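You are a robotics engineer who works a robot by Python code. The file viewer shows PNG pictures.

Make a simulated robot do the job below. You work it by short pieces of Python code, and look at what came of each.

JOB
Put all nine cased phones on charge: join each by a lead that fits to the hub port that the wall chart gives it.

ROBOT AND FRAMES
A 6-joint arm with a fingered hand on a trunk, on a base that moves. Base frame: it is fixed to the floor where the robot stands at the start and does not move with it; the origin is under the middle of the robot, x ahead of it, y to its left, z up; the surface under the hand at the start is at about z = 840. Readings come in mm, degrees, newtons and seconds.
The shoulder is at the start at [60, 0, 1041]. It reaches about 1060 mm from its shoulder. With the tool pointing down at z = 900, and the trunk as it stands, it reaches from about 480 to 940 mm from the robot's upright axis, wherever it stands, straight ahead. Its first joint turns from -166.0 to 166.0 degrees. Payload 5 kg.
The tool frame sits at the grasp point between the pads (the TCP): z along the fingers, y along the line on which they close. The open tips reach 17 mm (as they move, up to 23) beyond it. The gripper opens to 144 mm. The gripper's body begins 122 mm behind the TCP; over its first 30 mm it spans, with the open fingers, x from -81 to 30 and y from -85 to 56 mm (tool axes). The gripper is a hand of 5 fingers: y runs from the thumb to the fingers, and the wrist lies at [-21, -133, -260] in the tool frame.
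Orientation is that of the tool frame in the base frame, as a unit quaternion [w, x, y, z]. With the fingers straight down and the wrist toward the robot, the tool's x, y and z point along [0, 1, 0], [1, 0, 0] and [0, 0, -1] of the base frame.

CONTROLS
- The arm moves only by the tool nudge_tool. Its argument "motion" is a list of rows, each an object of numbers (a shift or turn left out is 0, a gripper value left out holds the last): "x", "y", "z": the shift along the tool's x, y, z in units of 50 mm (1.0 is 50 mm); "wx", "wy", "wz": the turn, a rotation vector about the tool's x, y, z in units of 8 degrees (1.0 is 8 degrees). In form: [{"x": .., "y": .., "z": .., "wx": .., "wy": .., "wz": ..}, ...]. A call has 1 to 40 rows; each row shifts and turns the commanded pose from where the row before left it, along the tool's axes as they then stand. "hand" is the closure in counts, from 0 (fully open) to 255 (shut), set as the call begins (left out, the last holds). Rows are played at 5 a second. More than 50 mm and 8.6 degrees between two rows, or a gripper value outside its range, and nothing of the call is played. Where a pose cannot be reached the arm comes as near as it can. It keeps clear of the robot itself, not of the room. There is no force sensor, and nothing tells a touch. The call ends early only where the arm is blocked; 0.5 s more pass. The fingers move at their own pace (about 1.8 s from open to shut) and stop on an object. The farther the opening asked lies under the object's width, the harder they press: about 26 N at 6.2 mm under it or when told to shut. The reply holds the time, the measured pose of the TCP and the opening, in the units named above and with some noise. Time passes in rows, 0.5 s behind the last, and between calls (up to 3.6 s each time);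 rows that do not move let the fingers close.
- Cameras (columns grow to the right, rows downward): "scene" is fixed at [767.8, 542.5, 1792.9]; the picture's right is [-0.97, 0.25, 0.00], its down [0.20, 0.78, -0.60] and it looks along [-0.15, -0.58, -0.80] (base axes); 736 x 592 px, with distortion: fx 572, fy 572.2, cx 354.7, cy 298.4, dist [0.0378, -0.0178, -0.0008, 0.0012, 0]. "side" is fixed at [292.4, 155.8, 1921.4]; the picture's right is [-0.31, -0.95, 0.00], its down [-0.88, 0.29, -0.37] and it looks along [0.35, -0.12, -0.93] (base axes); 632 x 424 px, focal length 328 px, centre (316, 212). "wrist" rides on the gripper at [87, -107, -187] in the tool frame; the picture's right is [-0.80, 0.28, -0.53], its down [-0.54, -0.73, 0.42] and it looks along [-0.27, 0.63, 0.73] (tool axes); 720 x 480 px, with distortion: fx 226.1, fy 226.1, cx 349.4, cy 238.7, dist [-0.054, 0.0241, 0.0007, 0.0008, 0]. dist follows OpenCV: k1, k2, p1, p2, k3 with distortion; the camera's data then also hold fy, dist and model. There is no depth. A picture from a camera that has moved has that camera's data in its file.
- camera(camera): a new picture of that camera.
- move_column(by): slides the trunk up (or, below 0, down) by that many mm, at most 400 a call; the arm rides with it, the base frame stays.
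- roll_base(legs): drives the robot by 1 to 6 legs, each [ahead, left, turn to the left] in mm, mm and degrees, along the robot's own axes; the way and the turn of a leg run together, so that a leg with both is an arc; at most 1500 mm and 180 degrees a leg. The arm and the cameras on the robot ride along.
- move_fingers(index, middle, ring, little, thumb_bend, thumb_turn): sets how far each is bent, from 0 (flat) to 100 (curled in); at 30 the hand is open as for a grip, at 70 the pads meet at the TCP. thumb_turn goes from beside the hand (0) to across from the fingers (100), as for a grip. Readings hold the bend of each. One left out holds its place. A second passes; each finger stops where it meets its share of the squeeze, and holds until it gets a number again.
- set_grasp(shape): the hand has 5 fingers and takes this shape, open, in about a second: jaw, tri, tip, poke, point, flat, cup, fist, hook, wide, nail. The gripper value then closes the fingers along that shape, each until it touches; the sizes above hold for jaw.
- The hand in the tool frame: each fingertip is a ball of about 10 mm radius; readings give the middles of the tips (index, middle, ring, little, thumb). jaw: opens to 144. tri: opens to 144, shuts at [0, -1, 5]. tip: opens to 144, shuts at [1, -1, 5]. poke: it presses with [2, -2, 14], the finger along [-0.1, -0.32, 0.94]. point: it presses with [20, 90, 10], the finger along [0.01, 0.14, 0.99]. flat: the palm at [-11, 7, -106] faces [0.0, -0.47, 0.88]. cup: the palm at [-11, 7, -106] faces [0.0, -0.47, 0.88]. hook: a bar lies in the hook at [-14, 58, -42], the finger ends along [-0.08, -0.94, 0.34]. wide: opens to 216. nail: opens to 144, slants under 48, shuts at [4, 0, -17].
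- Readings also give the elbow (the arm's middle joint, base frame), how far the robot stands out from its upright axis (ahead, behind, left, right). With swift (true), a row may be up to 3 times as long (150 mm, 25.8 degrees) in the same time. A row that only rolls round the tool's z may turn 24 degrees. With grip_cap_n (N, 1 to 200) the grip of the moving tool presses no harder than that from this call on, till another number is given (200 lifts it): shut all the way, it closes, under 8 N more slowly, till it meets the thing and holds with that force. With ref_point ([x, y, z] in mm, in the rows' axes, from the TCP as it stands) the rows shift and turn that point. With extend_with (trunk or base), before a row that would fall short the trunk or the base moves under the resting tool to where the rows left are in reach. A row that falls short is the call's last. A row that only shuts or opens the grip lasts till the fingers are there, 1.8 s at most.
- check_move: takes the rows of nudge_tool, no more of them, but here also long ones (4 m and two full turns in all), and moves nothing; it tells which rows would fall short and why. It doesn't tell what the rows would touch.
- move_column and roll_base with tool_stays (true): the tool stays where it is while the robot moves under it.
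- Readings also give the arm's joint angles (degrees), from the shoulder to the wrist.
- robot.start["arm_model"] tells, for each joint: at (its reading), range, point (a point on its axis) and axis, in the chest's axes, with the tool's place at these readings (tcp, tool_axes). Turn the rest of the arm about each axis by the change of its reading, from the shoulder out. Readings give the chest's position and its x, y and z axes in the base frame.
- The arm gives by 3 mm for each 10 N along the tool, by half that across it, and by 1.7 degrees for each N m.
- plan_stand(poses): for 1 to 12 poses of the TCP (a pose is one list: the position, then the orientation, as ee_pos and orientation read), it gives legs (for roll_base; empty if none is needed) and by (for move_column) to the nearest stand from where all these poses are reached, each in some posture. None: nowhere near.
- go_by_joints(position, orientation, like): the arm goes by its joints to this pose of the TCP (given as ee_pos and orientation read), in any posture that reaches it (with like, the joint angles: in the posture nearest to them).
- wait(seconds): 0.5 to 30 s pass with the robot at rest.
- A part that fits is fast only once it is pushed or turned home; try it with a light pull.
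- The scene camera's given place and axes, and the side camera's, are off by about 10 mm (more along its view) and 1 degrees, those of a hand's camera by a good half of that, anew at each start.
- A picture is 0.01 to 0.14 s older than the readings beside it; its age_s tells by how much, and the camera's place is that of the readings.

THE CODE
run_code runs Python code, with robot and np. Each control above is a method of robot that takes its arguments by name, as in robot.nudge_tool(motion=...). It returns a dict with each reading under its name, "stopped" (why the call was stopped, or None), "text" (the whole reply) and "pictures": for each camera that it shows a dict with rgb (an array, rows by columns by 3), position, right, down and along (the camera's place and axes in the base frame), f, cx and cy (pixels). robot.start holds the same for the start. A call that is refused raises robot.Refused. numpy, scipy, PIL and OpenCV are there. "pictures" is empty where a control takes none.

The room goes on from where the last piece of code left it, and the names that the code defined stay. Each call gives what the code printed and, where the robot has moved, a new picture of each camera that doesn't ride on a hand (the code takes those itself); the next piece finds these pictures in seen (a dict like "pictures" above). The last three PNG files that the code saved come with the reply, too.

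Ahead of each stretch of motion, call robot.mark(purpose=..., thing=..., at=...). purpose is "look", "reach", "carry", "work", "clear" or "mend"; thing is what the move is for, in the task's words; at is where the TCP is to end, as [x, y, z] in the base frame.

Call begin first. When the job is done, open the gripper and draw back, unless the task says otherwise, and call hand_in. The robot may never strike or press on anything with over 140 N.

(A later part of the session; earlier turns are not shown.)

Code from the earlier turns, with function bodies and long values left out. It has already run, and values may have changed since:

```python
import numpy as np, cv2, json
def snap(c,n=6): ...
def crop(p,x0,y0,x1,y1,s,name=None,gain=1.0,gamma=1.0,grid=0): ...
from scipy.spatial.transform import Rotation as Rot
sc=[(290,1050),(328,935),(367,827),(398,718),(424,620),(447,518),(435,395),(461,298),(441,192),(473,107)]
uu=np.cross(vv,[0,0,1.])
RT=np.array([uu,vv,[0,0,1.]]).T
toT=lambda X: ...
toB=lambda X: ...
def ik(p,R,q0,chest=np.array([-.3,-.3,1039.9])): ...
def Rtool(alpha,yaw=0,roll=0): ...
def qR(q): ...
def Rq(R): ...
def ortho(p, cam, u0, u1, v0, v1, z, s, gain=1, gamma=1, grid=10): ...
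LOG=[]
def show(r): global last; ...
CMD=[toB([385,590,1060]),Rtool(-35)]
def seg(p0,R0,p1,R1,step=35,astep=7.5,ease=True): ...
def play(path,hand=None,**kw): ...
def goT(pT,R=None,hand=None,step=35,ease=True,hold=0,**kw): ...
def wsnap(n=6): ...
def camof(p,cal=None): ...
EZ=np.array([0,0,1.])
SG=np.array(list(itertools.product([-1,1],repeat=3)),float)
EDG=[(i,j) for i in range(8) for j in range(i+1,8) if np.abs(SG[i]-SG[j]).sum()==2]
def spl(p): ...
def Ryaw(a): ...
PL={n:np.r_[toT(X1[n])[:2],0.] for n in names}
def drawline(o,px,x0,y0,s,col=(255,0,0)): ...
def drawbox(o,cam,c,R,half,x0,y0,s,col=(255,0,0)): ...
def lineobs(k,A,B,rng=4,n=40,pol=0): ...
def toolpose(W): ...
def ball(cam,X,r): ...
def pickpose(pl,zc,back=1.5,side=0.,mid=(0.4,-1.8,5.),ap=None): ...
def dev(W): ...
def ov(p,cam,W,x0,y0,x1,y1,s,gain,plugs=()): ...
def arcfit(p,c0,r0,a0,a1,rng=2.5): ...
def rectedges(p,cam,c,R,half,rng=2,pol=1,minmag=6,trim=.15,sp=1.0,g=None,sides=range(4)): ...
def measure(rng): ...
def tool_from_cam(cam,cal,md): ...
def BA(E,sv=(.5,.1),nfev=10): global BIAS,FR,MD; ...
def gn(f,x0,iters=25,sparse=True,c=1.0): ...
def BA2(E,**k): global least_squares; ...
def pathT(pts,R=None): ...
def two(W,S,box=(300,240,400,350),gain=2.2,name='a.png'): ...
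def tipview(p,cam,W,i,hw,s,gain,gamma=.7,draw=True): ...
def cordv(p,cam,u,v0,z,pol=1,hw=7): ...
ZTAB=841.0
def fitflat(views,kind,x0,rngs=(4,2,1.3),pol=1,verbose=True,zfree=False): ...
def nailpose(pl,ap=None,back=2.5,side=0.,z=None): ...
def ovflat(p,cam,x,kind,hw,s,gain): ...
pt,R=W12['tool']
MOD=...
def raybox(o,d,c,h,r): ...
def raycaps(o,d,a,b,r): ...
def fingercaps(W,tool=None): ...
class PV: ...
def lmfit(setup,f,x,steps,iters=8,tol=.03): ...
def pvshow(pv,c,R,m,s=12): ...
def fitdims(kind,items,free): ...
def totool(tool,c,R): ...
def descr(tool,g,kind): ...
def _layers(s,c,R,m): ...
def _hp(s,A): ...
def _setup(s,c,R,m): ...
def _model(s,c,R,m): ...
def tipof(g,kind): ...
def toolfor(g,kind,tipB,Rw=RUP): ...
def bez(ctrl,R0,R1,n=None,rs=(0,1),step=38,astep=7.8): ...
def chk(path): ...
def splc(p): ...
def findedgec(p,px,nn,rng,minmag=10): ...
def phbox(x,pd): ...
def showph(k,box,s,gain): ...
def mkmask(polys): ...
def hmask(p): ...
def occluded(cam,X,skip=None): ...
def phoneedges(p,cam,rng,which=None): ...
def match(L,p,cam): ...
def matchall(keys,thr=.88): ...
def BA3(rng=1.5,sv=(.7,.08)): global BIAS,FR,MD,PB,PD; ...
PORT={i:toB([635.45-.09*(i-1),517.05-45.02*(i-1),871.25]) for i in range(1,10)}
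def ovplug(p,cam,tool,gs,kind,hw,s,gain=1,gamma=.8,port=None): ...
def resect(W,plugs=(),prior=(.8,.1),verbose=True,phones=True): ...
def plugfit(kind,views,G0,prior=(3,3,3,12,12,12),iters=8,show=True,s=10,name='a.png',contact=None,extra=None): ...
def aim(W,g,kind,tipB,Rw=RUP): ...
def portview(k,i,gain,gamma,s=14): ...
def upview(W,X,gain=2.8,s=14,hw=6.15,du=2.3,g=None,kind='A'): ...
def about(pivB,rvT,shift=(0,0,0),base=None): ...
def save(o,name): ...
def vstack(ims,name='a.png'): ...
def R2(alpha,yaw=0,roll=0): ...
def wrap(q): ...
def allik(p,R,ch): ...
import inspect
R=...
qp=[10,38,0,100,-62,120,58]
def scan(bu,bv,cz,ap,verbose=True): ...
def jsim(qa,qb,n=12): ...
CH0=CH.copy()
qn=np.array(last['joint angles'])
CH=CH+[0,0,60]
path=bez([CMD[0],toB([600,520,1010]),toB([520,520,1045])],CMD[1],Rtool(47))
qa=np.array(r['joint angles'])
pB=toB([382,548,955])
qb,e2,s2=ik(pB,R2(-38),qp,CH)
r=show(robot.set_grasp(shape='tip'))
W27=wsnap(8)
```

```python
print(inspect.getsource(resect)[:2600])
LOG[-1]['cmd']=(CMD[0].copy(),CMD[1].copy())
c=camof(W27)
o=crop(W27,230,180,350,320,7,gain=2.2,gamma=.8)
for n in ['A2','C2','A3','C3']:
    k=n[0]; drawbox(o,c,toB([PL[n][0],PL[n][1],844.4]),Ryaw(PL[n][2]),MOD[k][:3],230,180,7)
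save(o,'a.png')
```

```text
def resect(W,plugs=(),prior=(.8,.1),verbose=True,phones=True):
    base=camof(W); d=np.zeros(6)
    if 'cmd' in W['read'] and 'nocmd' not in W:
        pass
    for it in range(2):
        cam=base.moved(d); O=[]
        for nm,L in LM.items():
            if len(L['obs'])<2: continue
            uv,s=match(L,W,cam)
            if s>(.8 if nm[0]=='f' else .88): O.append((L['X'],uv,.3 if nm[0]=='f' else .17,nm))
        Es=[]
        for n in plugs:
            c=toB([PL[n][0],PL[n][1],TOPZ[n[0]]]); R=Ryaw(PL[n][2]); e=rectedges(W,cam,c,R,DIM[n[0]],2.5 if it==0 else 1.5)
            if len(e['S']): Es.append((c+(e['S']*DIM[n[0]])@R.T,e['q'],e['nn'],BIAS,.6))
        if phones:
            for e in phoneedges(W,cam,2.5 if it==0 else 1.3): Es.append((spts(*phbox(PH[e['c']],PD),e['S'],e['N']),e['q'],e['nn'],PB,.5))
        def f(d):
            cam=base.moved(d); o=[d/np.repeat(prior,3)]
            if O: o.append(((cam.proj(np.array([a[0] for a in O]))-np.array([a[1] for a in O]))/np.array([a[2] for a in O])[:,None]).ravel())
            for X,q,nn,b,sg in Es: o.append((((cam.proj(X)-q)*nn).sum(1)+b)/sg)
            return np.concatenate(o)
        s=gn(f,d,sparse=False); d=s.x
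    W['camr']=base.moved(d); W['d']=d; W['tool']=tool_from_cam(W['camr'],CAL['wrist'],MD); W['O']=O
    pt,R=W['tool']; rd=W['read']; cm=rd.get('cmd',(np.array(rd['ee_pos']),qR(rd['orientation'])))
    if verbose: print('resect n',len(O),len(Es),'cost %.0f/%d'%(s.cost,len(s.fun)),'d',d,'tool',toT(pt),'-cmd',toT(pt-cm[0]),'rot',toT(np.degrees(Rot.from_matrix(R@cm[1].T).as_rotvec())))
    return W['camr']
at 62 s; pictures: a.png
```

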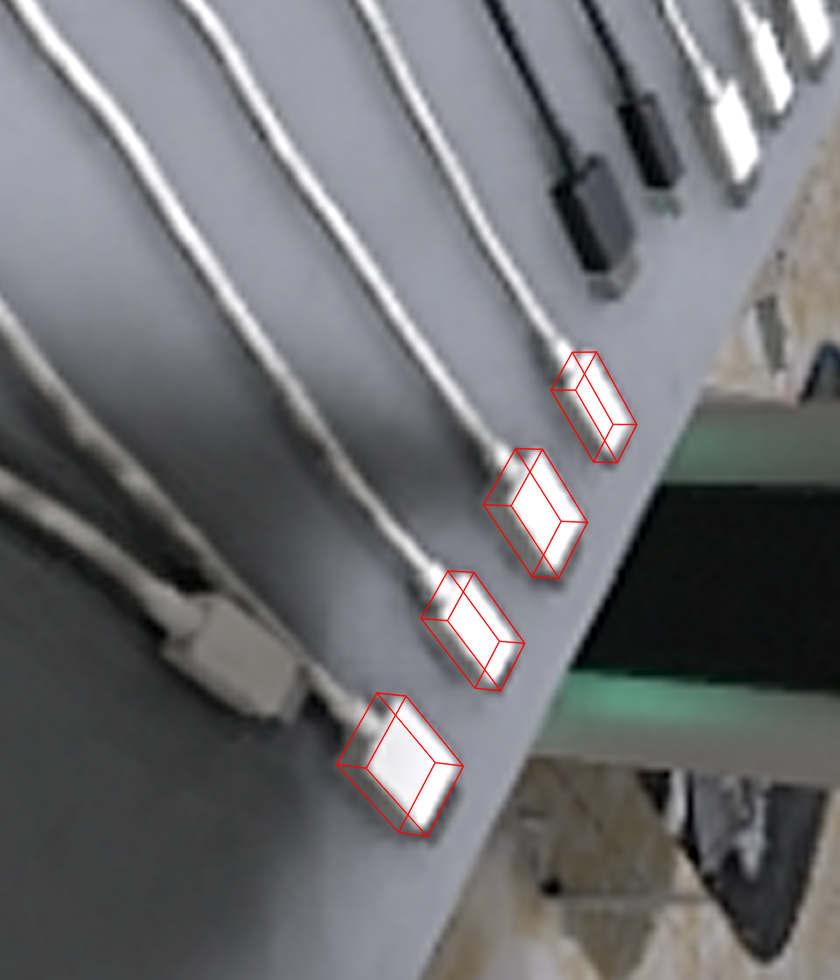

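```python
AP=-53
def pickp(n,s=16,dv=1.3,h=11.5,roll=0,ap=None,x=None):
    """TCP pose (base) with the tip balls s mm behind the body's front"""
    u_,v_,yw=PL[n] if x is None else x; R=R2(AP if ap is None else ap,yw,roll)
    b=toB([u_,v_,ZTAB+h])+Ryaw(yw)@np.array([s-12,dv,0])
    return b-R@np.array([0.3,0,5.1]),R
print(Ryaw(0)@np.array([1,0,0]),uu, ZTAB)
p1,R1=pickp('A2',h=24)
path=bez([CMD[0],p1+toB([6,0,45]),p1],CMD[1],R1,n=8); chk(path)
r=play(path+[path[-1]],hand=224)
W28=wsnap(8); save(W28['rgb'],'w.png')
```

```text
[ 0.84  -0.543  0.   ] [ 0.84  -0.543  0.   ] 841.0
   rows 8 max joint step 2 smin 0.20 [ -9.  42.  74. -63. 143.  53.] [ -7.  55.  79. -62. 146.  63.] cam z min 911
t 66.3 T [356.114 544.307 868.2  ] alpha -53.0 y [-0.001 -1.     0.001] w 19.2 stop None q [-7.1, 54.6, 0.0, 74.9, -61.4, 145.6, 53.4] chest [124.5, 188.7, 1101.0]
   n 9 cmd [357.518 544.836 868.309] meas-cmd [-1.404 -0.529 -0.109] rot [-0.069  0.003  0.148] tips [0.6, 18.6, 6.5] [0.0, -21.8, 3.9]
at 66 s; pictures: scene, side, w.png
```

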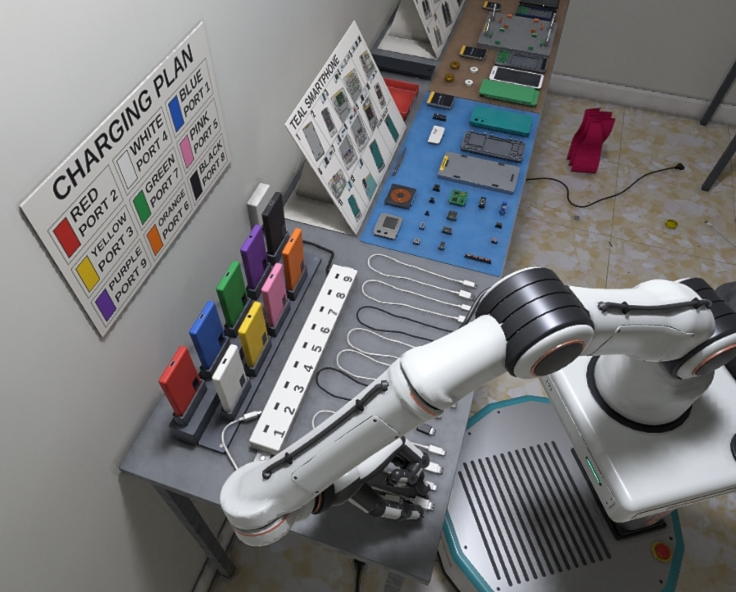

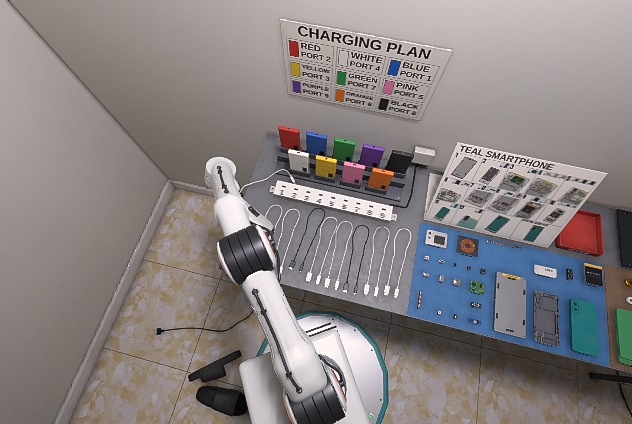

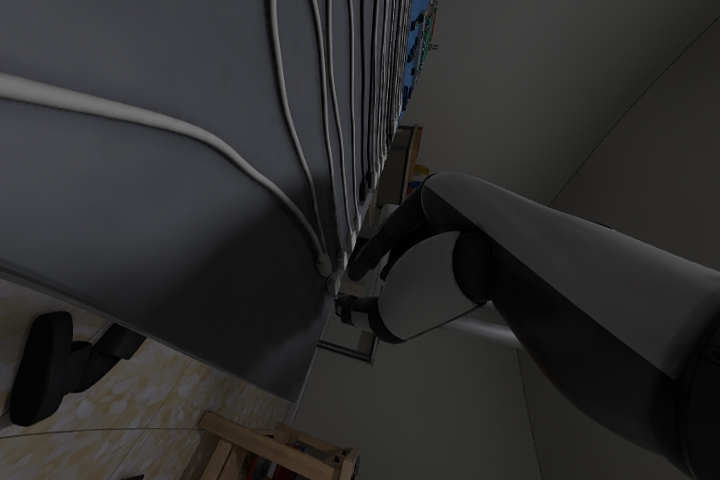

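```python
def upright(W,cam,X,hw=45,s=12,gain=3.5,gamma=.75,hh=None):
    """virtual picture centred on X, verticals upright; returns image and a projector"""
    a=X-cam.pos; dist=np.linalg.norm(a); a/=dist; rt=np.cross(a,EZ); rt/=np.linalg.norm(rt); dn=np.cross(a,rt); hh=hh or hw
    ii,jj=np.meshgrid((np.arange(2*hw*s)+.5)/s-hw,(np.arange(2*hh*s)+.5)/s-hh)
    P=X+ii[...,None]*rt+jj[...,None]*dn; uv=cam.proj(P.reshape(-1,3)).reshape(2*hh*s,2*hw*s,2).astype(np.float32)
    o=cv2.remap(W['f32'],uv[...,0],uv[...,1],cv2.INTER_CUBIC); o=(np.clip(o*gain/255,0,1)**gamma*255).astype(np.uint8)
    def pr(Q):
        d=np.atleast_2d(Q)-cam.pos; k=dist/(d@a); return np.c_[((d@rt)*k+hw)*s-.5,((d@dn)*k+hh)*s-.5]
    return o,pr,(lambda Q:dist/((Q-cam.pos)@a)*s)
def pl(o,P,col):
    cv2.polylines(o,[np.round(np.array(P)*16).astype(np.int32)],False,col,1,cv2.LINE_AA,4)
def pbox(o,pr,c,R,half,col=(255,0,0)):
    P=pr(c+(SG*half)@R.T)
    for i,j in EDG: pl(o,P[[i,j]],col)
def pball(o,pr,sc,c,r,col=(0,255,0)):
    t=np.linspace(0,2*np.pi,50); pl(o,pr(c)+np.c_[np.cos(t),np.sin(t)]*r*sc(c),col)
def meanread(W):
    rs=W['reads']; return np.mean([r['ee_pos'] for r in rs],0),Rot.from_matrix([qR(r['orientation']) for r in rs]).mean().as_matrix(),np.mean([r['fingertips'] for r in rs],0)
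print([r['fingertips'][0] for r in W28['reads']],[r['ee_pos'] for r in W28['reads']])
pt,R,ft=meanread(W28); c=camof(W28)
o,pr,sc=upright(W28,c,pt,hw=50,hh=35,s=10); o0=o.copy()
for n in ['A2','C2','A3']: pbox(o,pr,toB([PL[n][0],PL[n][1],844.4]),Ryaw(PL[n][2]),MOD[n[0]][:3])
pball(o,pr,sc,pt+R@ft[0],9.8); pball(o,pr,sc,pt+R@ft[4],11.5)
save(np.vstack([o0,o]),'a.png'); print(toT(pt+R@ft[0]),toT(pt+R@ft[4]))
```

```text
Traceback (most recent call last):
  File "code77", line 19, in <module>
    print([r['fingertips'][0] for r in W28['reads']],[r['ee_pos'] for r in W28['reads']])
           ~^^^^^^^^^^^^^^
KeyError: 'fingertips'
at 66 s; pictures: none, as the robot has not moved
```

```python
print(W28['reads'][0].keys())
def meanread(W):
    r=W['read']; return np.array(r['ee_pos']),qR(r['orientation']),np.array(r['fingertips'])
pt,R,ft=meanread(W28); c=camof(W28)
o,pr,sc=upright(W28,c,pt,hw=50,hh=35,s=10); o0=o.copy()
for n in ['A2','C2','A3']: pbox(o,pr,toB([PL[n][0],PL[n][1],844.4]),Ryaw(PL[n][2]),MOD[n[0]][:3])
pball(o,pr,sc,pt+R@ft[0],9.8); pball(o,pr,sc,pt+R@ft[4],11.5)
save(np.vstack([o0,o]),'a.png'); print(toT(pt+R@ft[0]),toT(pt+R@ft[4]))
```

```text
dict_keys(['stopped', 'text', 'taken', 'pictures'])
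[351.264 525.707 863.832] [353.021 566.107 865.827]
at 66 s; pictures: a.png
```

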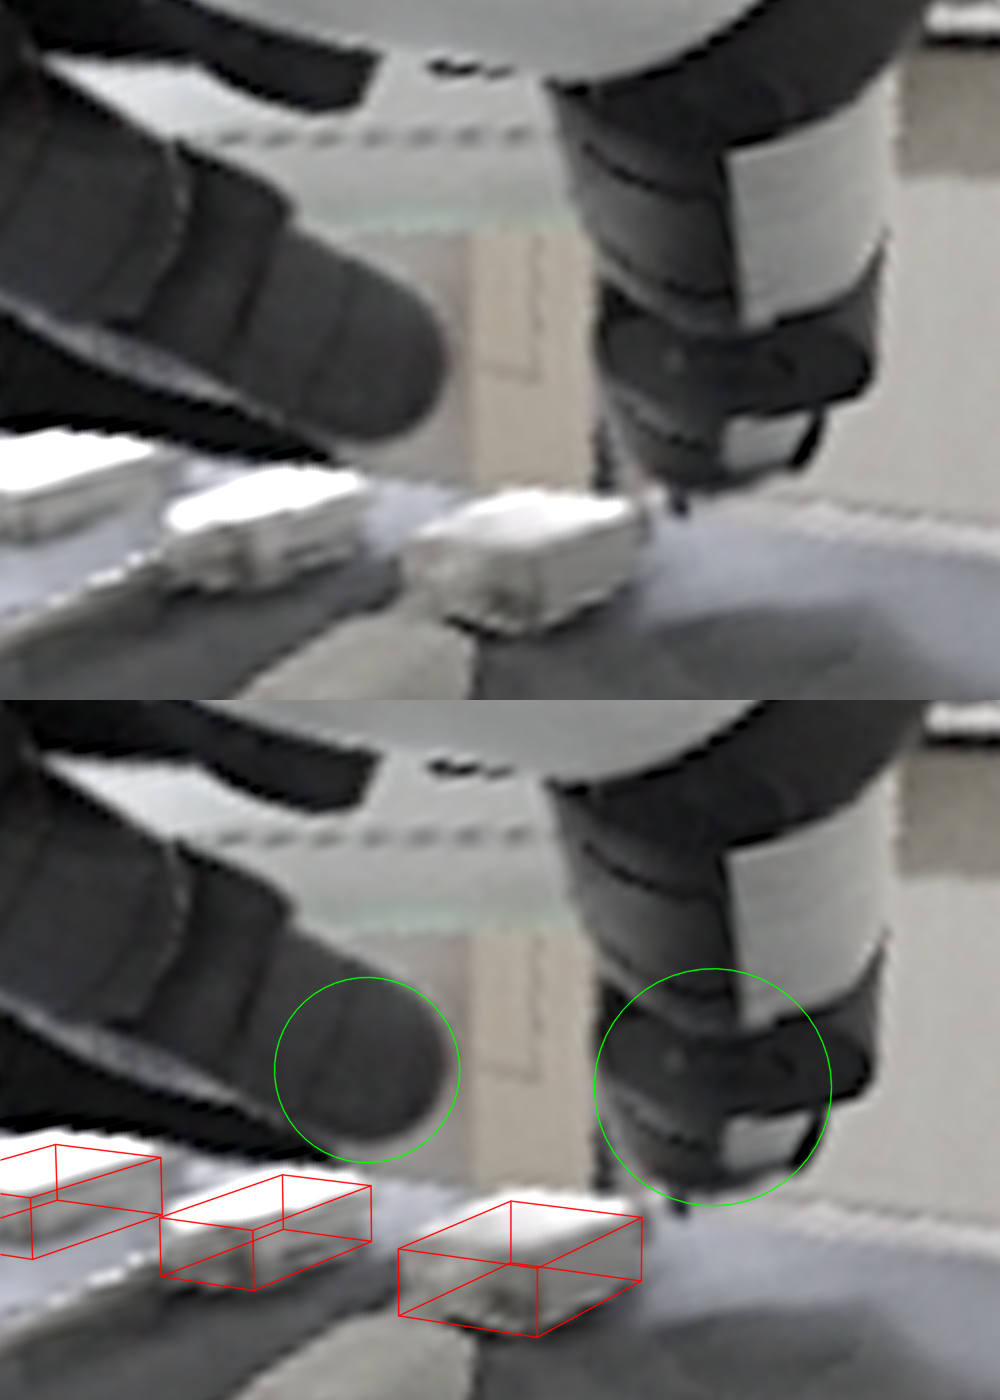

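```python
p1,R1=pickp('A2',s=16.8,dv=2.6,h=10.8)
path=seg(CMD[0],CMD[1],p1,R1,step=5)
r=play(path)
W29=wsnap(8)
def look(W,X,boxes=(),hw=50,hh=35,s=10,gain=3.5,name='a.png',balls=True,cam=None,tool=None,gs=(),kind='A',ports=()):
    pt,R,ft=meanread(W); c=cam or camof(W)
    if tool is not None: pt,R=tool
    o,pr,sc=upright(W,c,pt if X is None else X,hw=hw,hh=hh,s=s,gain=gain); o0=o.copy()
    for n in boxes: pbox(o,pr,toB([PL[n][0],PL[n][1],844.4]),Ryaw(PL[n][2]),MOD[n[0]][:3])
    if balls: pball(o,pr,sc,pt+R@ft[0],9.8); pball(o,pr,sc,pt+R@ft[4],11.5)
    m=MOD[kind]
    for g,col in zip(gs,[(255,0,0),(0,128,255),(255,0,255)]):
        cc=pt+R@g[0]; Rg=R@g[1]; pbox(o,pr,cc,Rg,m[:3],col); pbox(o,pr,cc-Rg[:,0]*(m[0]+m[4]/2),Rg,np.array([m[4]/2,m[5],m[6]]),col); pl(o,pr(np.array([cc+Rg[:,0]*12,cc+Rg[:,0]*35])),col)
    for P in ports: pbox(o,pr,P,RT,np.array([m[6],m[5],0]),(255,255,0))
    im=np.vstack([o0,o]) if hw>hh else np.hstack([o0,o])
    if name: save(im,name)
    return im
_=look(W29,None,['A2','C2','A3'])
```

```text
t 67.5 T [358.366 544.691 854.9  ] alpha -53.0 y [-0.001 -1.     0.001] w 17.8 stop None q [-7.2, 56.3, 0.0, 74.0, -60.2, 144.1, 54.7] chest [124.6, 188.8, 1101.0]
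   n 4 cmd [358.322 546.133 855.109] meas-cmd [ 0.043 -1.442 -0.209] rot [-0.069  0.003  0.148] tips [0.6, 18.6, 6.5] [-0.3, -20.7, 5.0]
at 67 s; pictures: scene, side, a.png
```

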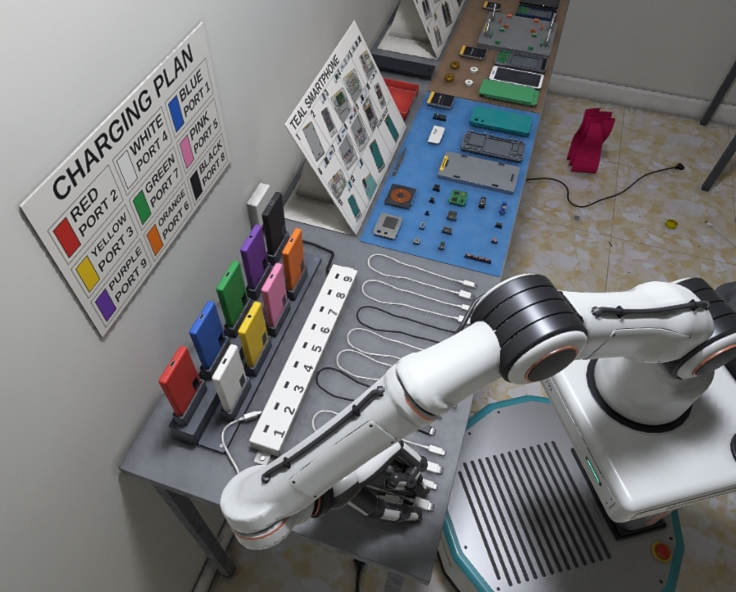

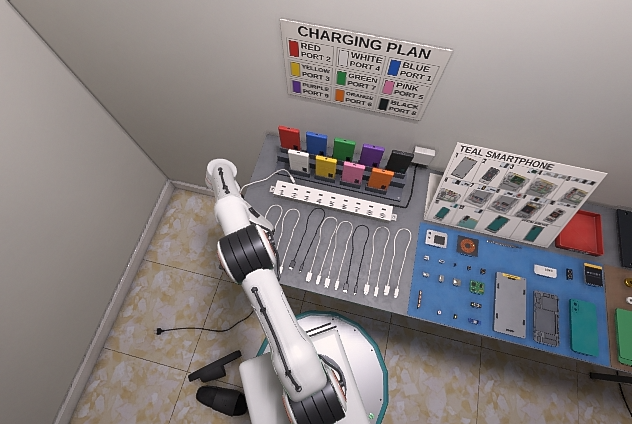

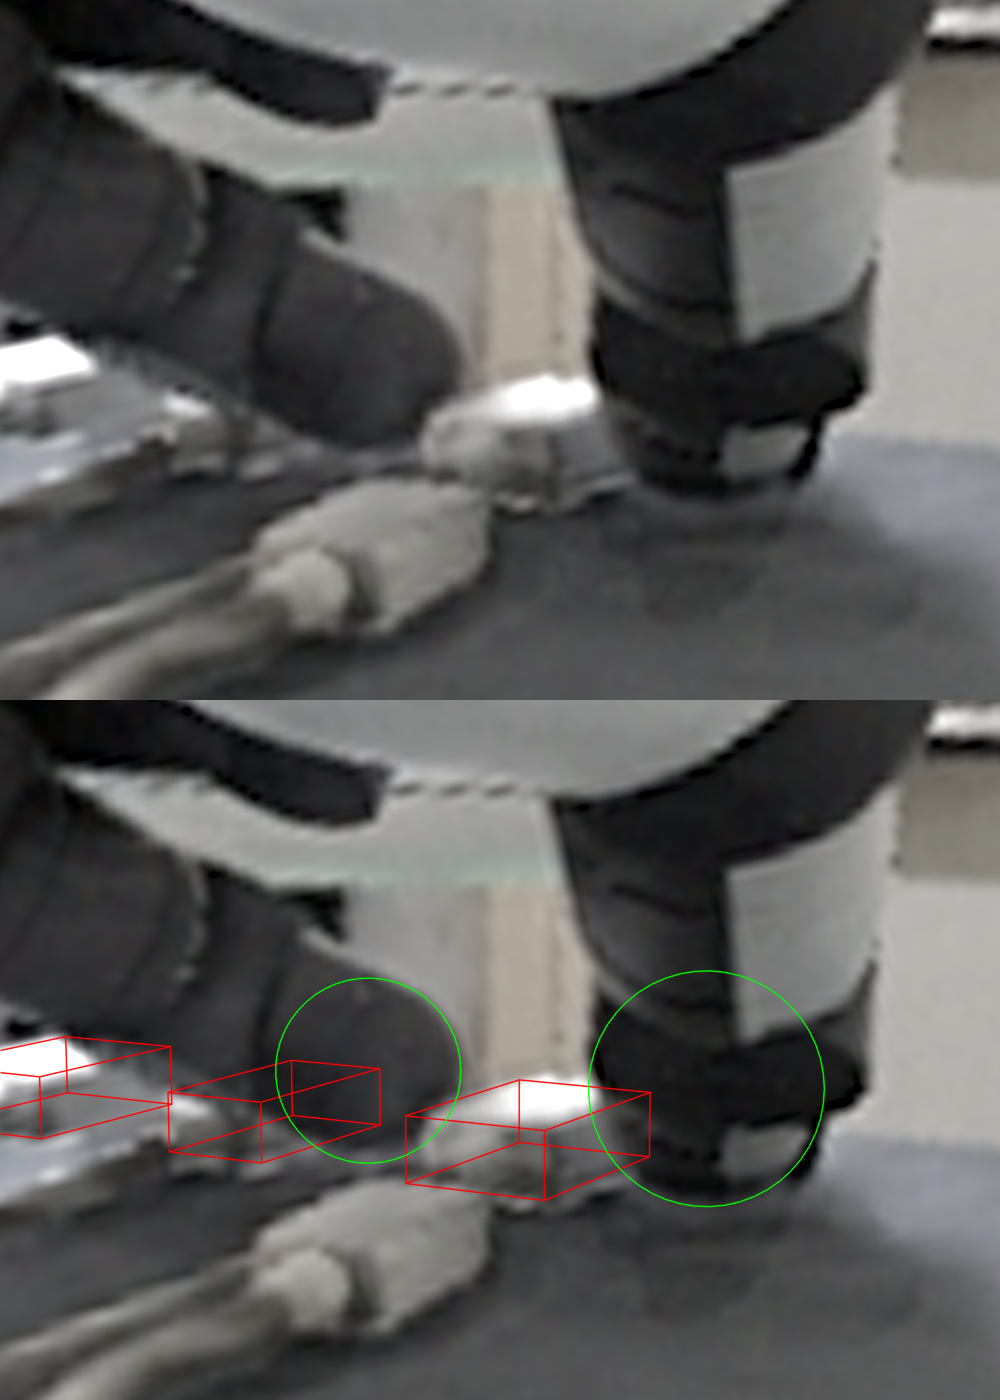

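```python
r=goT(toT(CMD[0])+[0,0,-1.2])
r=play([tuple(CMD)]*2,hand=255,grip_cap_n=26)
W30=wsnap(8); _=look(W30,None,['A2','C2','A3'])
```

```text
t 67.9 T [358.178 545.166 854.5  ] alpha -52.9 y [-0.002 -1.    -0.001] w 17.8 stop None q [-7.2, 56.3, 0.0, 74.0, -60.0, 143.9, 54.9] chest [124.5, 188.7, 1101.0]
   n 1 cmd [358.322 546.133 853.909] meas-cmd [-0.144 -0.968  0.591] rot [ 0.058 -0.067  0.084] tips [0.6, 18.6, 6.5] [-0.3, -20.7, 5.0]
t 68.8 T [358.312 546.8   855.   ] alpha -53.0 y [-0.001 -1.     0.001] w 11.0 stop None q [-7.2, 56.3, 0.0, 73.9, -60.2, 144.2, 54.7] chest [124.3, 188.8, 1101.1]
   n 2 cmd [358.322 546.133 853.909] meas-cmd [-0.01   0.667  1.091] rot [-0.069  0.003  0.148] tips [1.2, 14.1, 5.1] [-0.7, -15.4, 2.9]
at 69 s; pictures: scene, side, a.png
```

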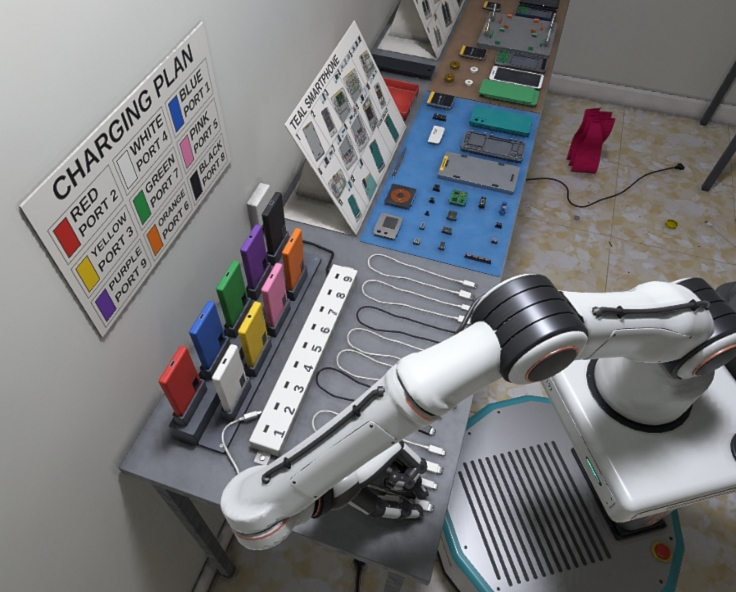

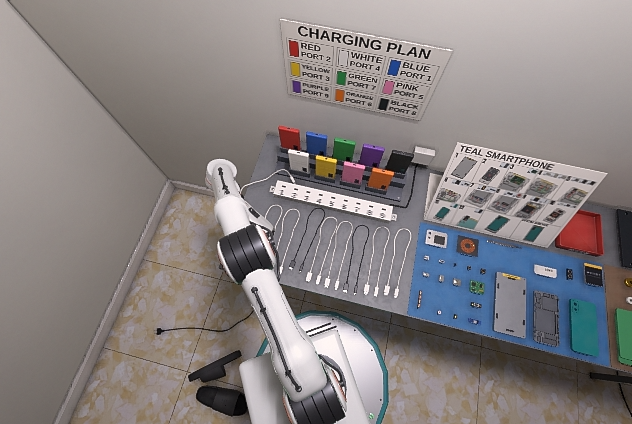

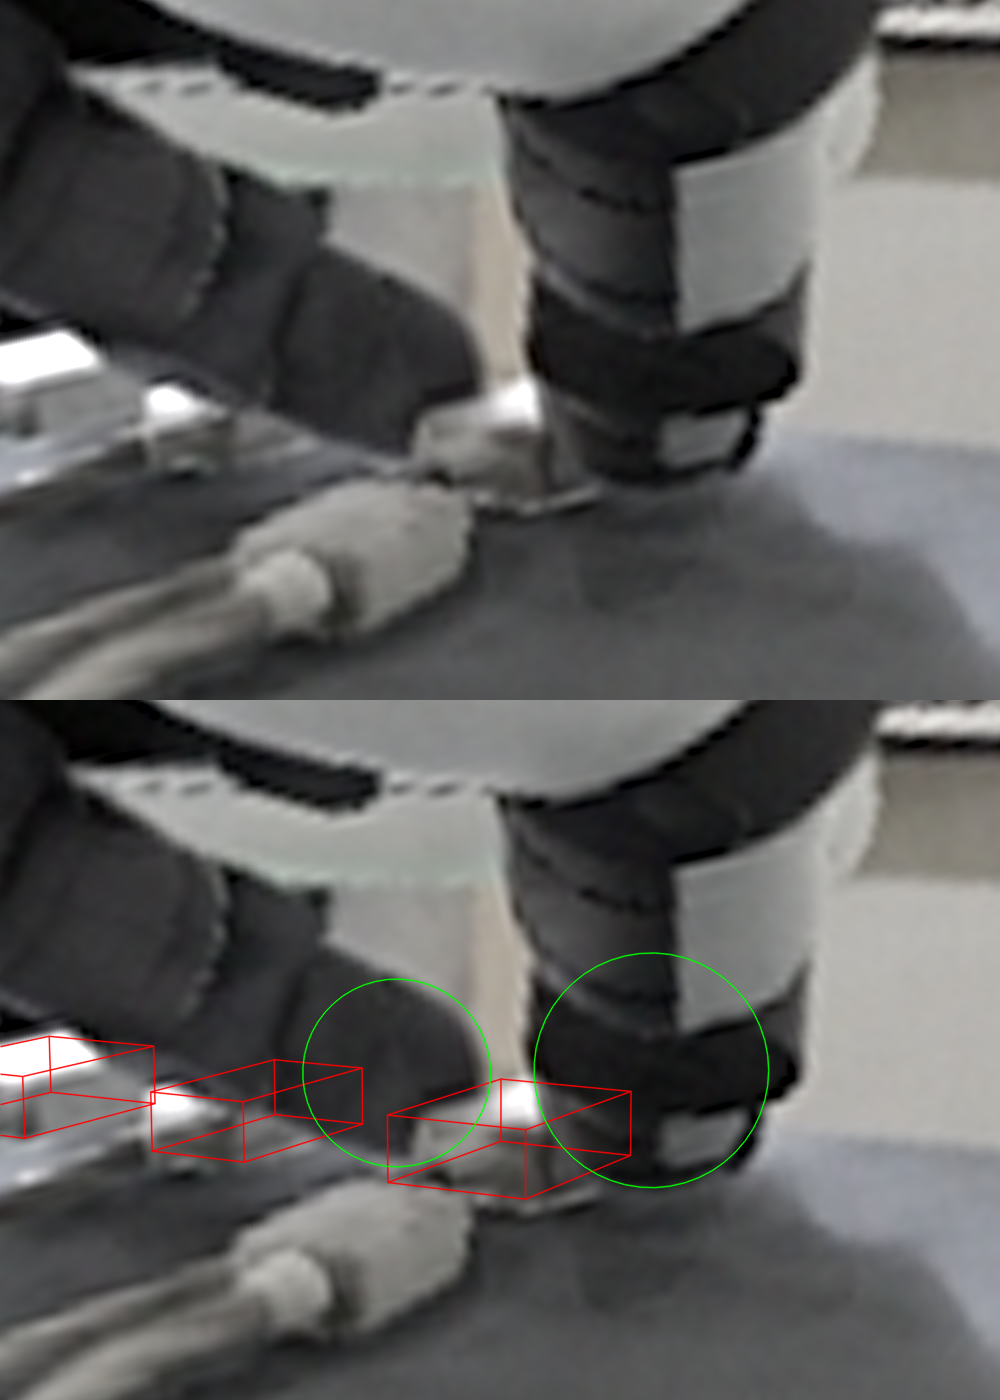

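```python
def nomgrip(kind,s=16.3,ap=AP,y=-0.4):
    R=R2(ap); Rp=RT.copy(); b=np.array([0.3,y,4.5])
    return b+R.T@(Rp@np.array([-(s-12),0,-7.0])),R.T@Rp
g=nomgrip('A'); 
pH,RH=toolfor(g,'A',PORT[2]+[0,0,14]); print(toT(pH),RT.T@RH)
robot.mark(purpose='carry',thing='hub plug of lead 2',at=(pH-[0,0,22]).round().tolist())
p0=CMD[0].copy(); up=[(p0+[0,0,d],CMD[1]) for d in (4,12)]
path=up+bez([up[-1][0],p0+toB([15,-5,80]),pH+toB([-70,15,60]),pH],CMD[1],RH,rs=(0,.9),astep=7); chk(path)
r=play(path)
W31=wsnap(10); save(W31['rgb'],'w.png'); _=look(W31,PORT[2]+[0,0,25],gs=[g],ports=[PORT[2]],hw=35,hh=45,s=10,gain=2.2)
```

```text
[625.412 471.63  913.863] [[ 0.799  0.     0.602]
 [ 0.    -1.    -0.   ]
 [ 0.602  0.    -0.799]]
   rows 22 max joint step 8 smin 0.19 [-11.  25.  74. -80.  75.  53.] [ -7.  56. 107. -54. 146. 160.] cam z min 901
t 73.6 T [625.777 470.745 914.2  ] alpha 36.9 y [ 0.003 -1.    -0.   ] w 0.1 stop None q [-8.1, 31.7, 0.0, 105.1, -80.2, 74.9, 160.7] chest [124.4, 188.5, 1101.0]
   n 22 cmd [625.412 471.63  913.863] meas-cmd [ 0.364 -0.885  0.337] rot [0.02  0.061 0.191] tips [3.0, 4.3, 6.7] [-2.6, -11.1, 4.6]
at 76 s; pictures: scene, side, w.png, a.png
```

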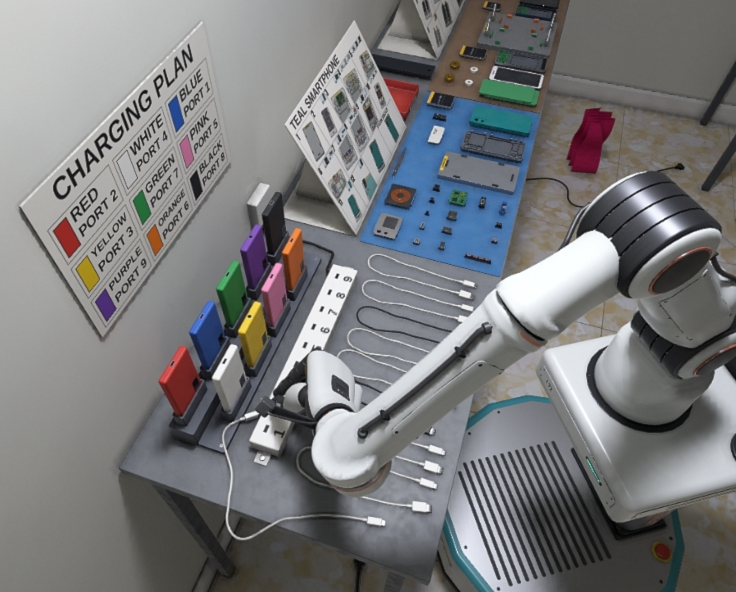

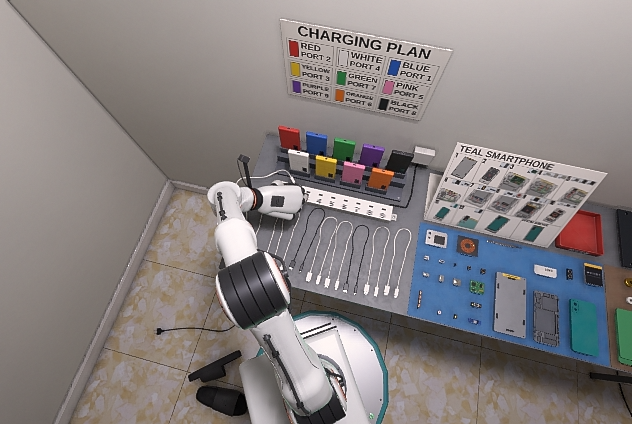

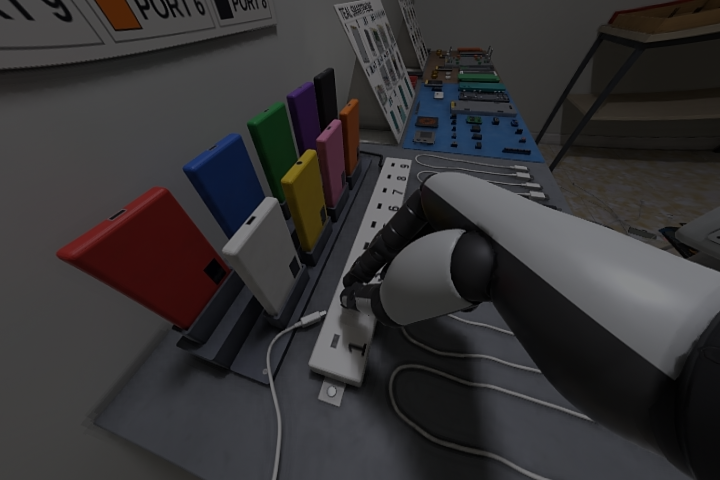

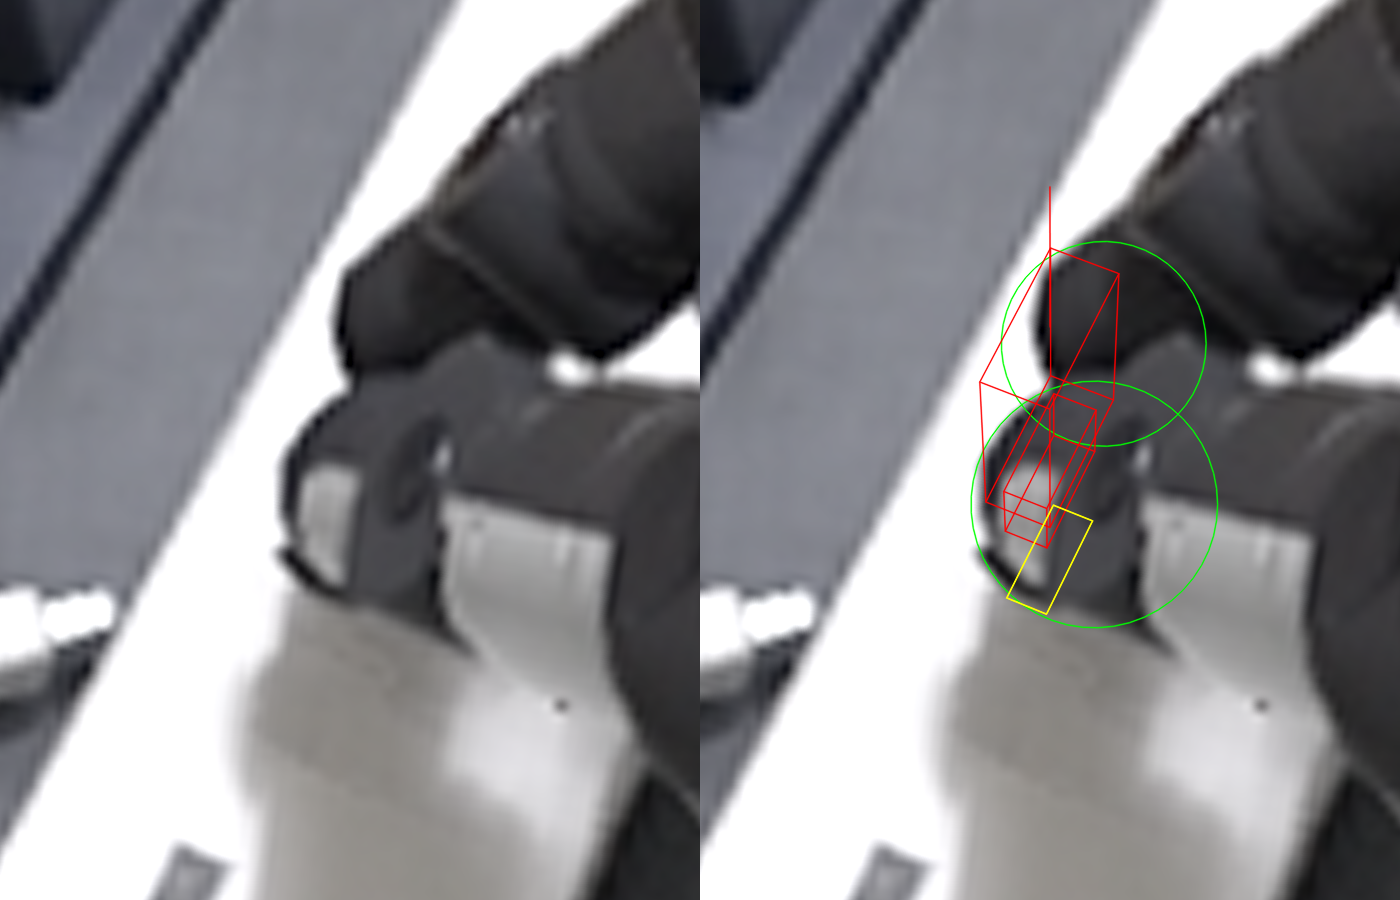

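```python
S31=snap('scene',8); D31=snap('side',8)
o=ortho(S31,camof(S31),300,760,400,720,845,3,gain=1.1,grid=20); save(o,'a.png')
for i,L in enumerate(LOG):
    print(i,L['t'],L.get('shape'),L['gripper_width'],L['fingertips'][0],L['fingertips'][4],L['bend'],toT(L['ee_pos']).round(1))
```

```text
0 2.0 jaw 143.6 [9.1, 81.1, 4.8] [0.0, -83.0, 2.4] [30.0, 30.0, 30.0, 30.0, 30.0, 97.0] [ 520.7  365.5 1198.9]
1 2.9 tip 140.0 [-1.1, 75.8, 4.7] [0.0, -83.0, 2.4] [32.0, 90.0, 93.0, 93.0, 31.0, 97.0] [ 520.5  365.5 1199.1]
2 10.8 tip 140.0 [-1.1, 75.8, 4.7] [0.0, -83.0, 2.4] [32.0, 93.0, 95.0, 96.0, 32.0, 97.0] [ 385.2  591.4 1059.6]
3 12.7 tip 36.8 [1.1, 26.5, 5.6] [-0.3, -30.1, 4.3] [60.0, 93.0, 95.0, 96.0, 59.0, 100.0] [382.1 610.7 900.9]
4 14.1 tip 18.6 [0.6, 20.2, 5.6] [0.1, -21.4, 4.7] [64.0, 93.0, 95.0, 96.0, 65.0, 100.0] [382.9 616.  862.2]
5 15.1 tip 18.7 [0.6, 20.2, 5.6] [2.0, -22.6, 5.5] [64.0, 93.0, 95.0, 96.0, 65.0, 100.0] [383.2 613.5 857. ]
6 16.6 tip 19.9 [0.6, 20.2, 5.6] [1.1, -20.0, 3.4] [64.0, 93.0, 95.0, 96.0, 65.0, 100.0] [382.9 613.4 857.7]
7 17.7 tip 21.3 [0.6, 20.2, 5.6] [-1.1, -23.4, 4.7] [64.0, 93.0, 95.0, 96.0, 64.0, 100.0] [382.9 622.1 858.4]
8 19.1 tip 27.6 [1.4, 22.1, 5.2] [2.2, -25.6, 4.0] [63.0, 93.0, 95.0, 96.0, 62.0, 100.0] [383.2 620.4 856.9]
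9 20.0 tip 26.6 [-0.5, 23.0, 5.9] [-1.3, -25.7, 4.0] [62.0, 93.0, 95.0, 96.0, 62.0, 100.0] [380.7 614.5 871.5]
10 20.9 nail 135.0 [0.0, 81.3, 4.2] [-0.1, -80.7, 2.7] [31.0, 93.0, 95.0, 96.0, 30.0, 97.0] [380.9 614.6 871.5]
11 23.2 nail 28.8 [3.6, 22.5, -15.6] [3.0, -26.3, -18.0] [72.0, 93.0, 95.0, 96.0, 48.0, 100.0] [380.8 614.6 871.4]
12 24.3 nail 28.5 [3.5, 25.4, -15.6] [3.0, -26.3, -18.0] [71.0, 93.0, 95.0, 96.0, 48.0, 100.0] [378.2 618.4 843.1]
13 25.1 nail 28.5 [3.5, 25.4, -15.6] [4.1, -25.3, -17.8] [71.0, 93.0, 95.0, 96.0, 48.0, 100.0] [376.5 619.3 838.5]
14 26.8 nail 7.7 [4.1, 13.2, -15.4] [3.6, -19.2, -17.0] [74.0, 97.0, 98.0, 99.0, 51.0, 100.0] [376.5 618.  839. ]
15 28.2 nail 6.9 [6.6, 13.0, -14.6] [3.5, -18.1, -16.9] [74.0, 100.0, 100.0, 100.0, 51.0, 100.0] [375.7 619.4 861.3]
16 32.9 nail 5.5 [5.5, 11.3, -15.9] [5.3, -17.4, -17.6] [74.0, 100.0, 100.0, 100.0, 51.0, 100.0] [642.8 517.1 912. ]
17 33.8 nail 5.6 [5.5, 11.3, -15.9] [5.3, -17.4, -17.6] [74.0, 100.0, 100.0, 100.0, 51.0, 100.0] [640.8 518.4 894.1]
18 35.0 nail 6.0 [5.5, 11.3, -15.9] [3.3, -18.0, -17.2] [74.0, 100.0, 100.0, 100.0, 51.0, 100.0] [642.4 519.1 889.6]
19 35.6 nail 6.1 [3.8, 11.8, -15.0] [3.3, -18.0, -17.2] [74.0, 100.0, 100.0, 100.0, 51.0, 100.0] [642.5 520.5 887.8]
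20 36.5 nail 5.7 [3.8, 11.8, -15.0] [3.3, -18.0, -17.2] [74.0, 100.0, 100.0, 100.0, 51.0, 100.0] [640.6 517.2 891.6]
21 38.0 nail 5.9 [3.8, 11.8, -15.0] [4.2, -18.1, -17.3] [74.0, 100.0, 100.0, 100.0, 51.0, 100.0] [641.9 519.1 888.9]
22 39.1 nail 5.5 [4.0, 12.7, -14.4] [4.2, -17.4, -17.4] [74.0, 100.0, 100.0, 100.0, 52.0, 100.0] [639.8 517.9 889.5]
23 39.7 nail 5.6 [4.0, 12.7, -14.4] [4.2, -17.4, -17.4] [74.0, 100.0, 100.0, 100.0, 52.0, 100.0] [640.2 519.1 888. ]
24 40.4 nail 4.9 [4.0, 12.4, -14.6] [2.4, -18.2, -17.0] [74.0, 100.0, 100.0, 100.0, 52.0, 100.0] [641.2 517.9 887.9]
25 41.4 nail 5.0 [4.3, 13.0, -14.5] [4.3, -18.3, -16.9] [74.0, 100.0, 100.0, 100.0, 52.0, 100.0] [640.9 517.9 887.8]
26 42.2 nail 5.0 [4.0, 11.6, -15.8] [3.1, -17.2, -17.5] [74.0, 100.0, 100.0, 100.0, 52.0, 100.0] [641.  517.5 887.4]
27 43.1 nail 4.3 [4.0, 11.6, -15.8] [3.8, -18.2, -17.3] [74.0, 100.0, 100.0, 100.0, 52.0, 100.0] [640.4 517.7 893.4]
28 46.0 nail 4.5 [5.3, 12.4, -15.1] [5.1, -17.6, -16.6] [74.0, 100.0, 100.0, 100.0, 52.0, 100.0] [589.4 528.5 944.1]
29 49.7 nail 0.0 [4.7, 8.0, -14.9] [3.6, -9.6, -17.0] [75.0, 93.0, 95.0, 96.0, 58.0, 100.0] [634.  520.  889.5]
30 51.0 nail 0.0 [5.0, 6.0, -16.3] [1.6, -8.1, -19.3] [76.0, 100.0, 100.0, 100.0, 58.0, 100.0] [633.8 519.4 949. ]
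31 53.2 nail 0.0 [5.0, 6.0, -16.3] [1.6, -8.1, -19.3] [76.0, 100.0, 100.0, 100.0, 58.0, 100.0] [ 520.1  520.7 1044. ]
32 59.4 nail 0.0 [5.0, 6.0, -16.3] [1.6, -8.1, -19.3] [76.0, 100.0, 100.0, 100.0, 58.0, 100.0] [381.3 548.4 954.6]
33 60.3 tip 136.5 [0.0, 80.2, 3.9] [-0.3, -77.9, 4.5] [30.0, 94.0, 96.0, 99.0, 33.0, 98.0] [381.3 548.4 954.5]
34 66.3 tip 19.2 [0.6, 18.6, 6.5] [0.0, -21.8, 3.9] [65.0, 93.0, 95.0, 96.0, 64.0, 100.0] [356.1 544.3 868.2]
35 67.5 tip 17.8 [0.6, 18.6, 6.5] [-0.3, -20.7, 5.0] [65.0, 93.0, 95.0, 96.0, 65.0, 100.0] [358.4 544.7 854.9]
36 67.9 tip 17.8 [0.6, 18.6, 6.5] [-0.3, -20.7, 5.0] [65.0, 93.0, 95.0, 96.0, 65.0, 100.0] [358.2 545.2 854.5]
37 68.8 tip 11.0 [1.2, 14.1, 5.1] [-0.7, -15.4, 2.9] [67.0, 95.0, 97.0, 98.0, 67.0, 100.0] [358.3 546.8 855. ]
38 73.6 tip 0.1 [3.0, 4.3, 6.7] [-2.6, -11.1, 4.6] [68.0, 93.0, 95.0, 96.0, 70.0, 100.0] [625.8 470.7 914.2]
at 81 s; pictures: a.png
```

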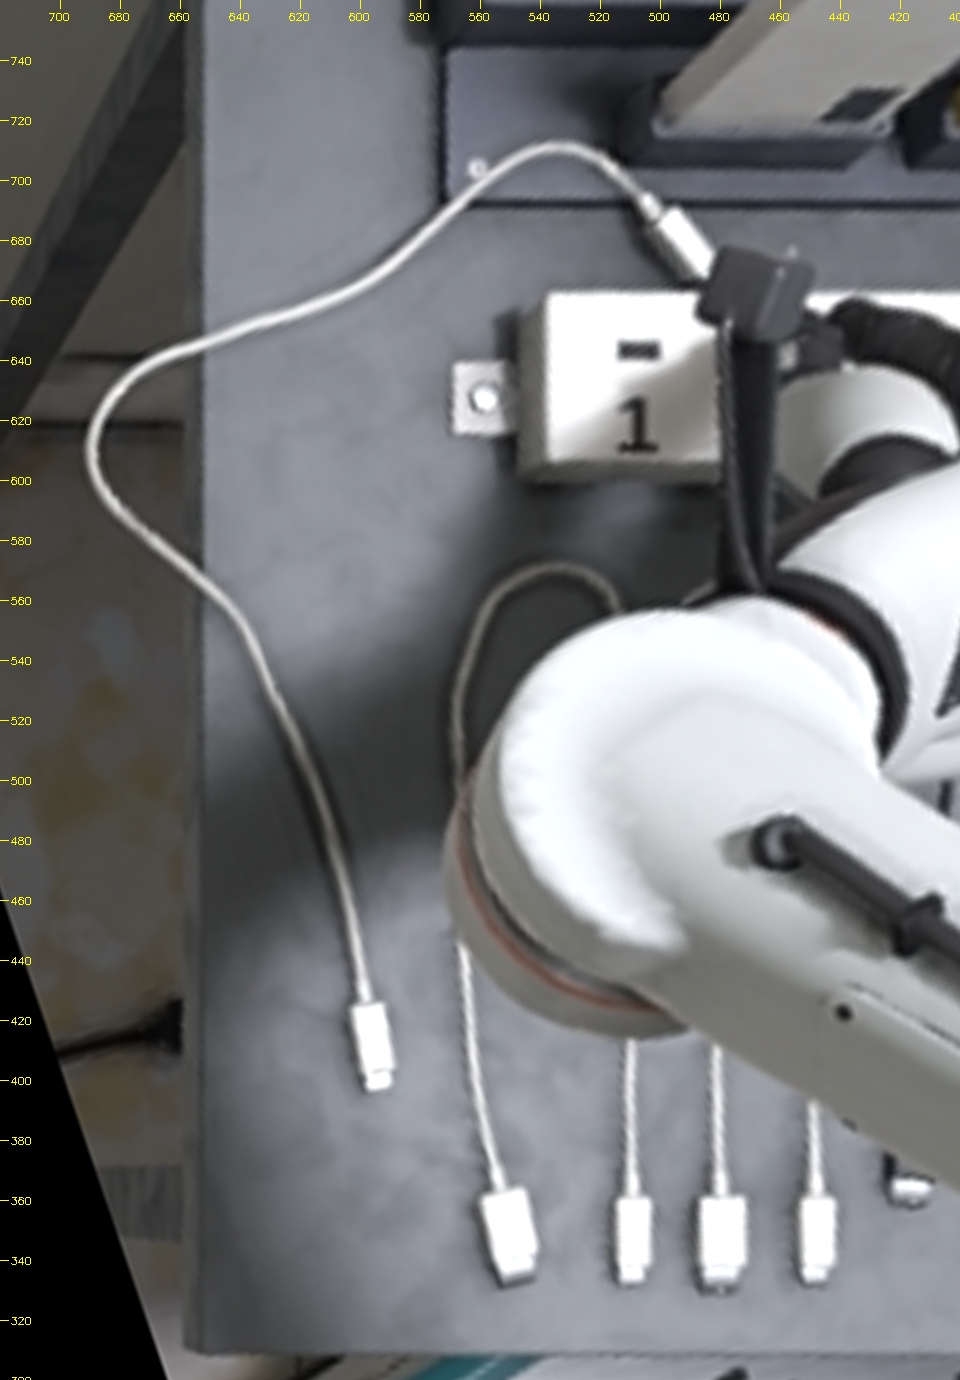

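```python
tiles=[]
for nm in ['W9','W10','W11','W12','W13','W26']:
    W=globals()[nm]; pt,R,ft=meanread(W); c=camof(W)
    X=pt+R@np.array([4,0,-12]); o,pr,sc=upright(W,c,X,hw=36,hh=28,s=10,gain=3.5)
    cv2.putText(o,nm+' w%.1f t%.1f'%(W['read']['gripper_width'],W['read']['t']),(5,20),0,.7,(255,255,0),2); tiles.append(o)
save(np.vstack([np.hstack(tiles[i:i+2]) for i in (0,2,4)]),'a.png')
```

```text
at 81 s; pictures: a.png
```

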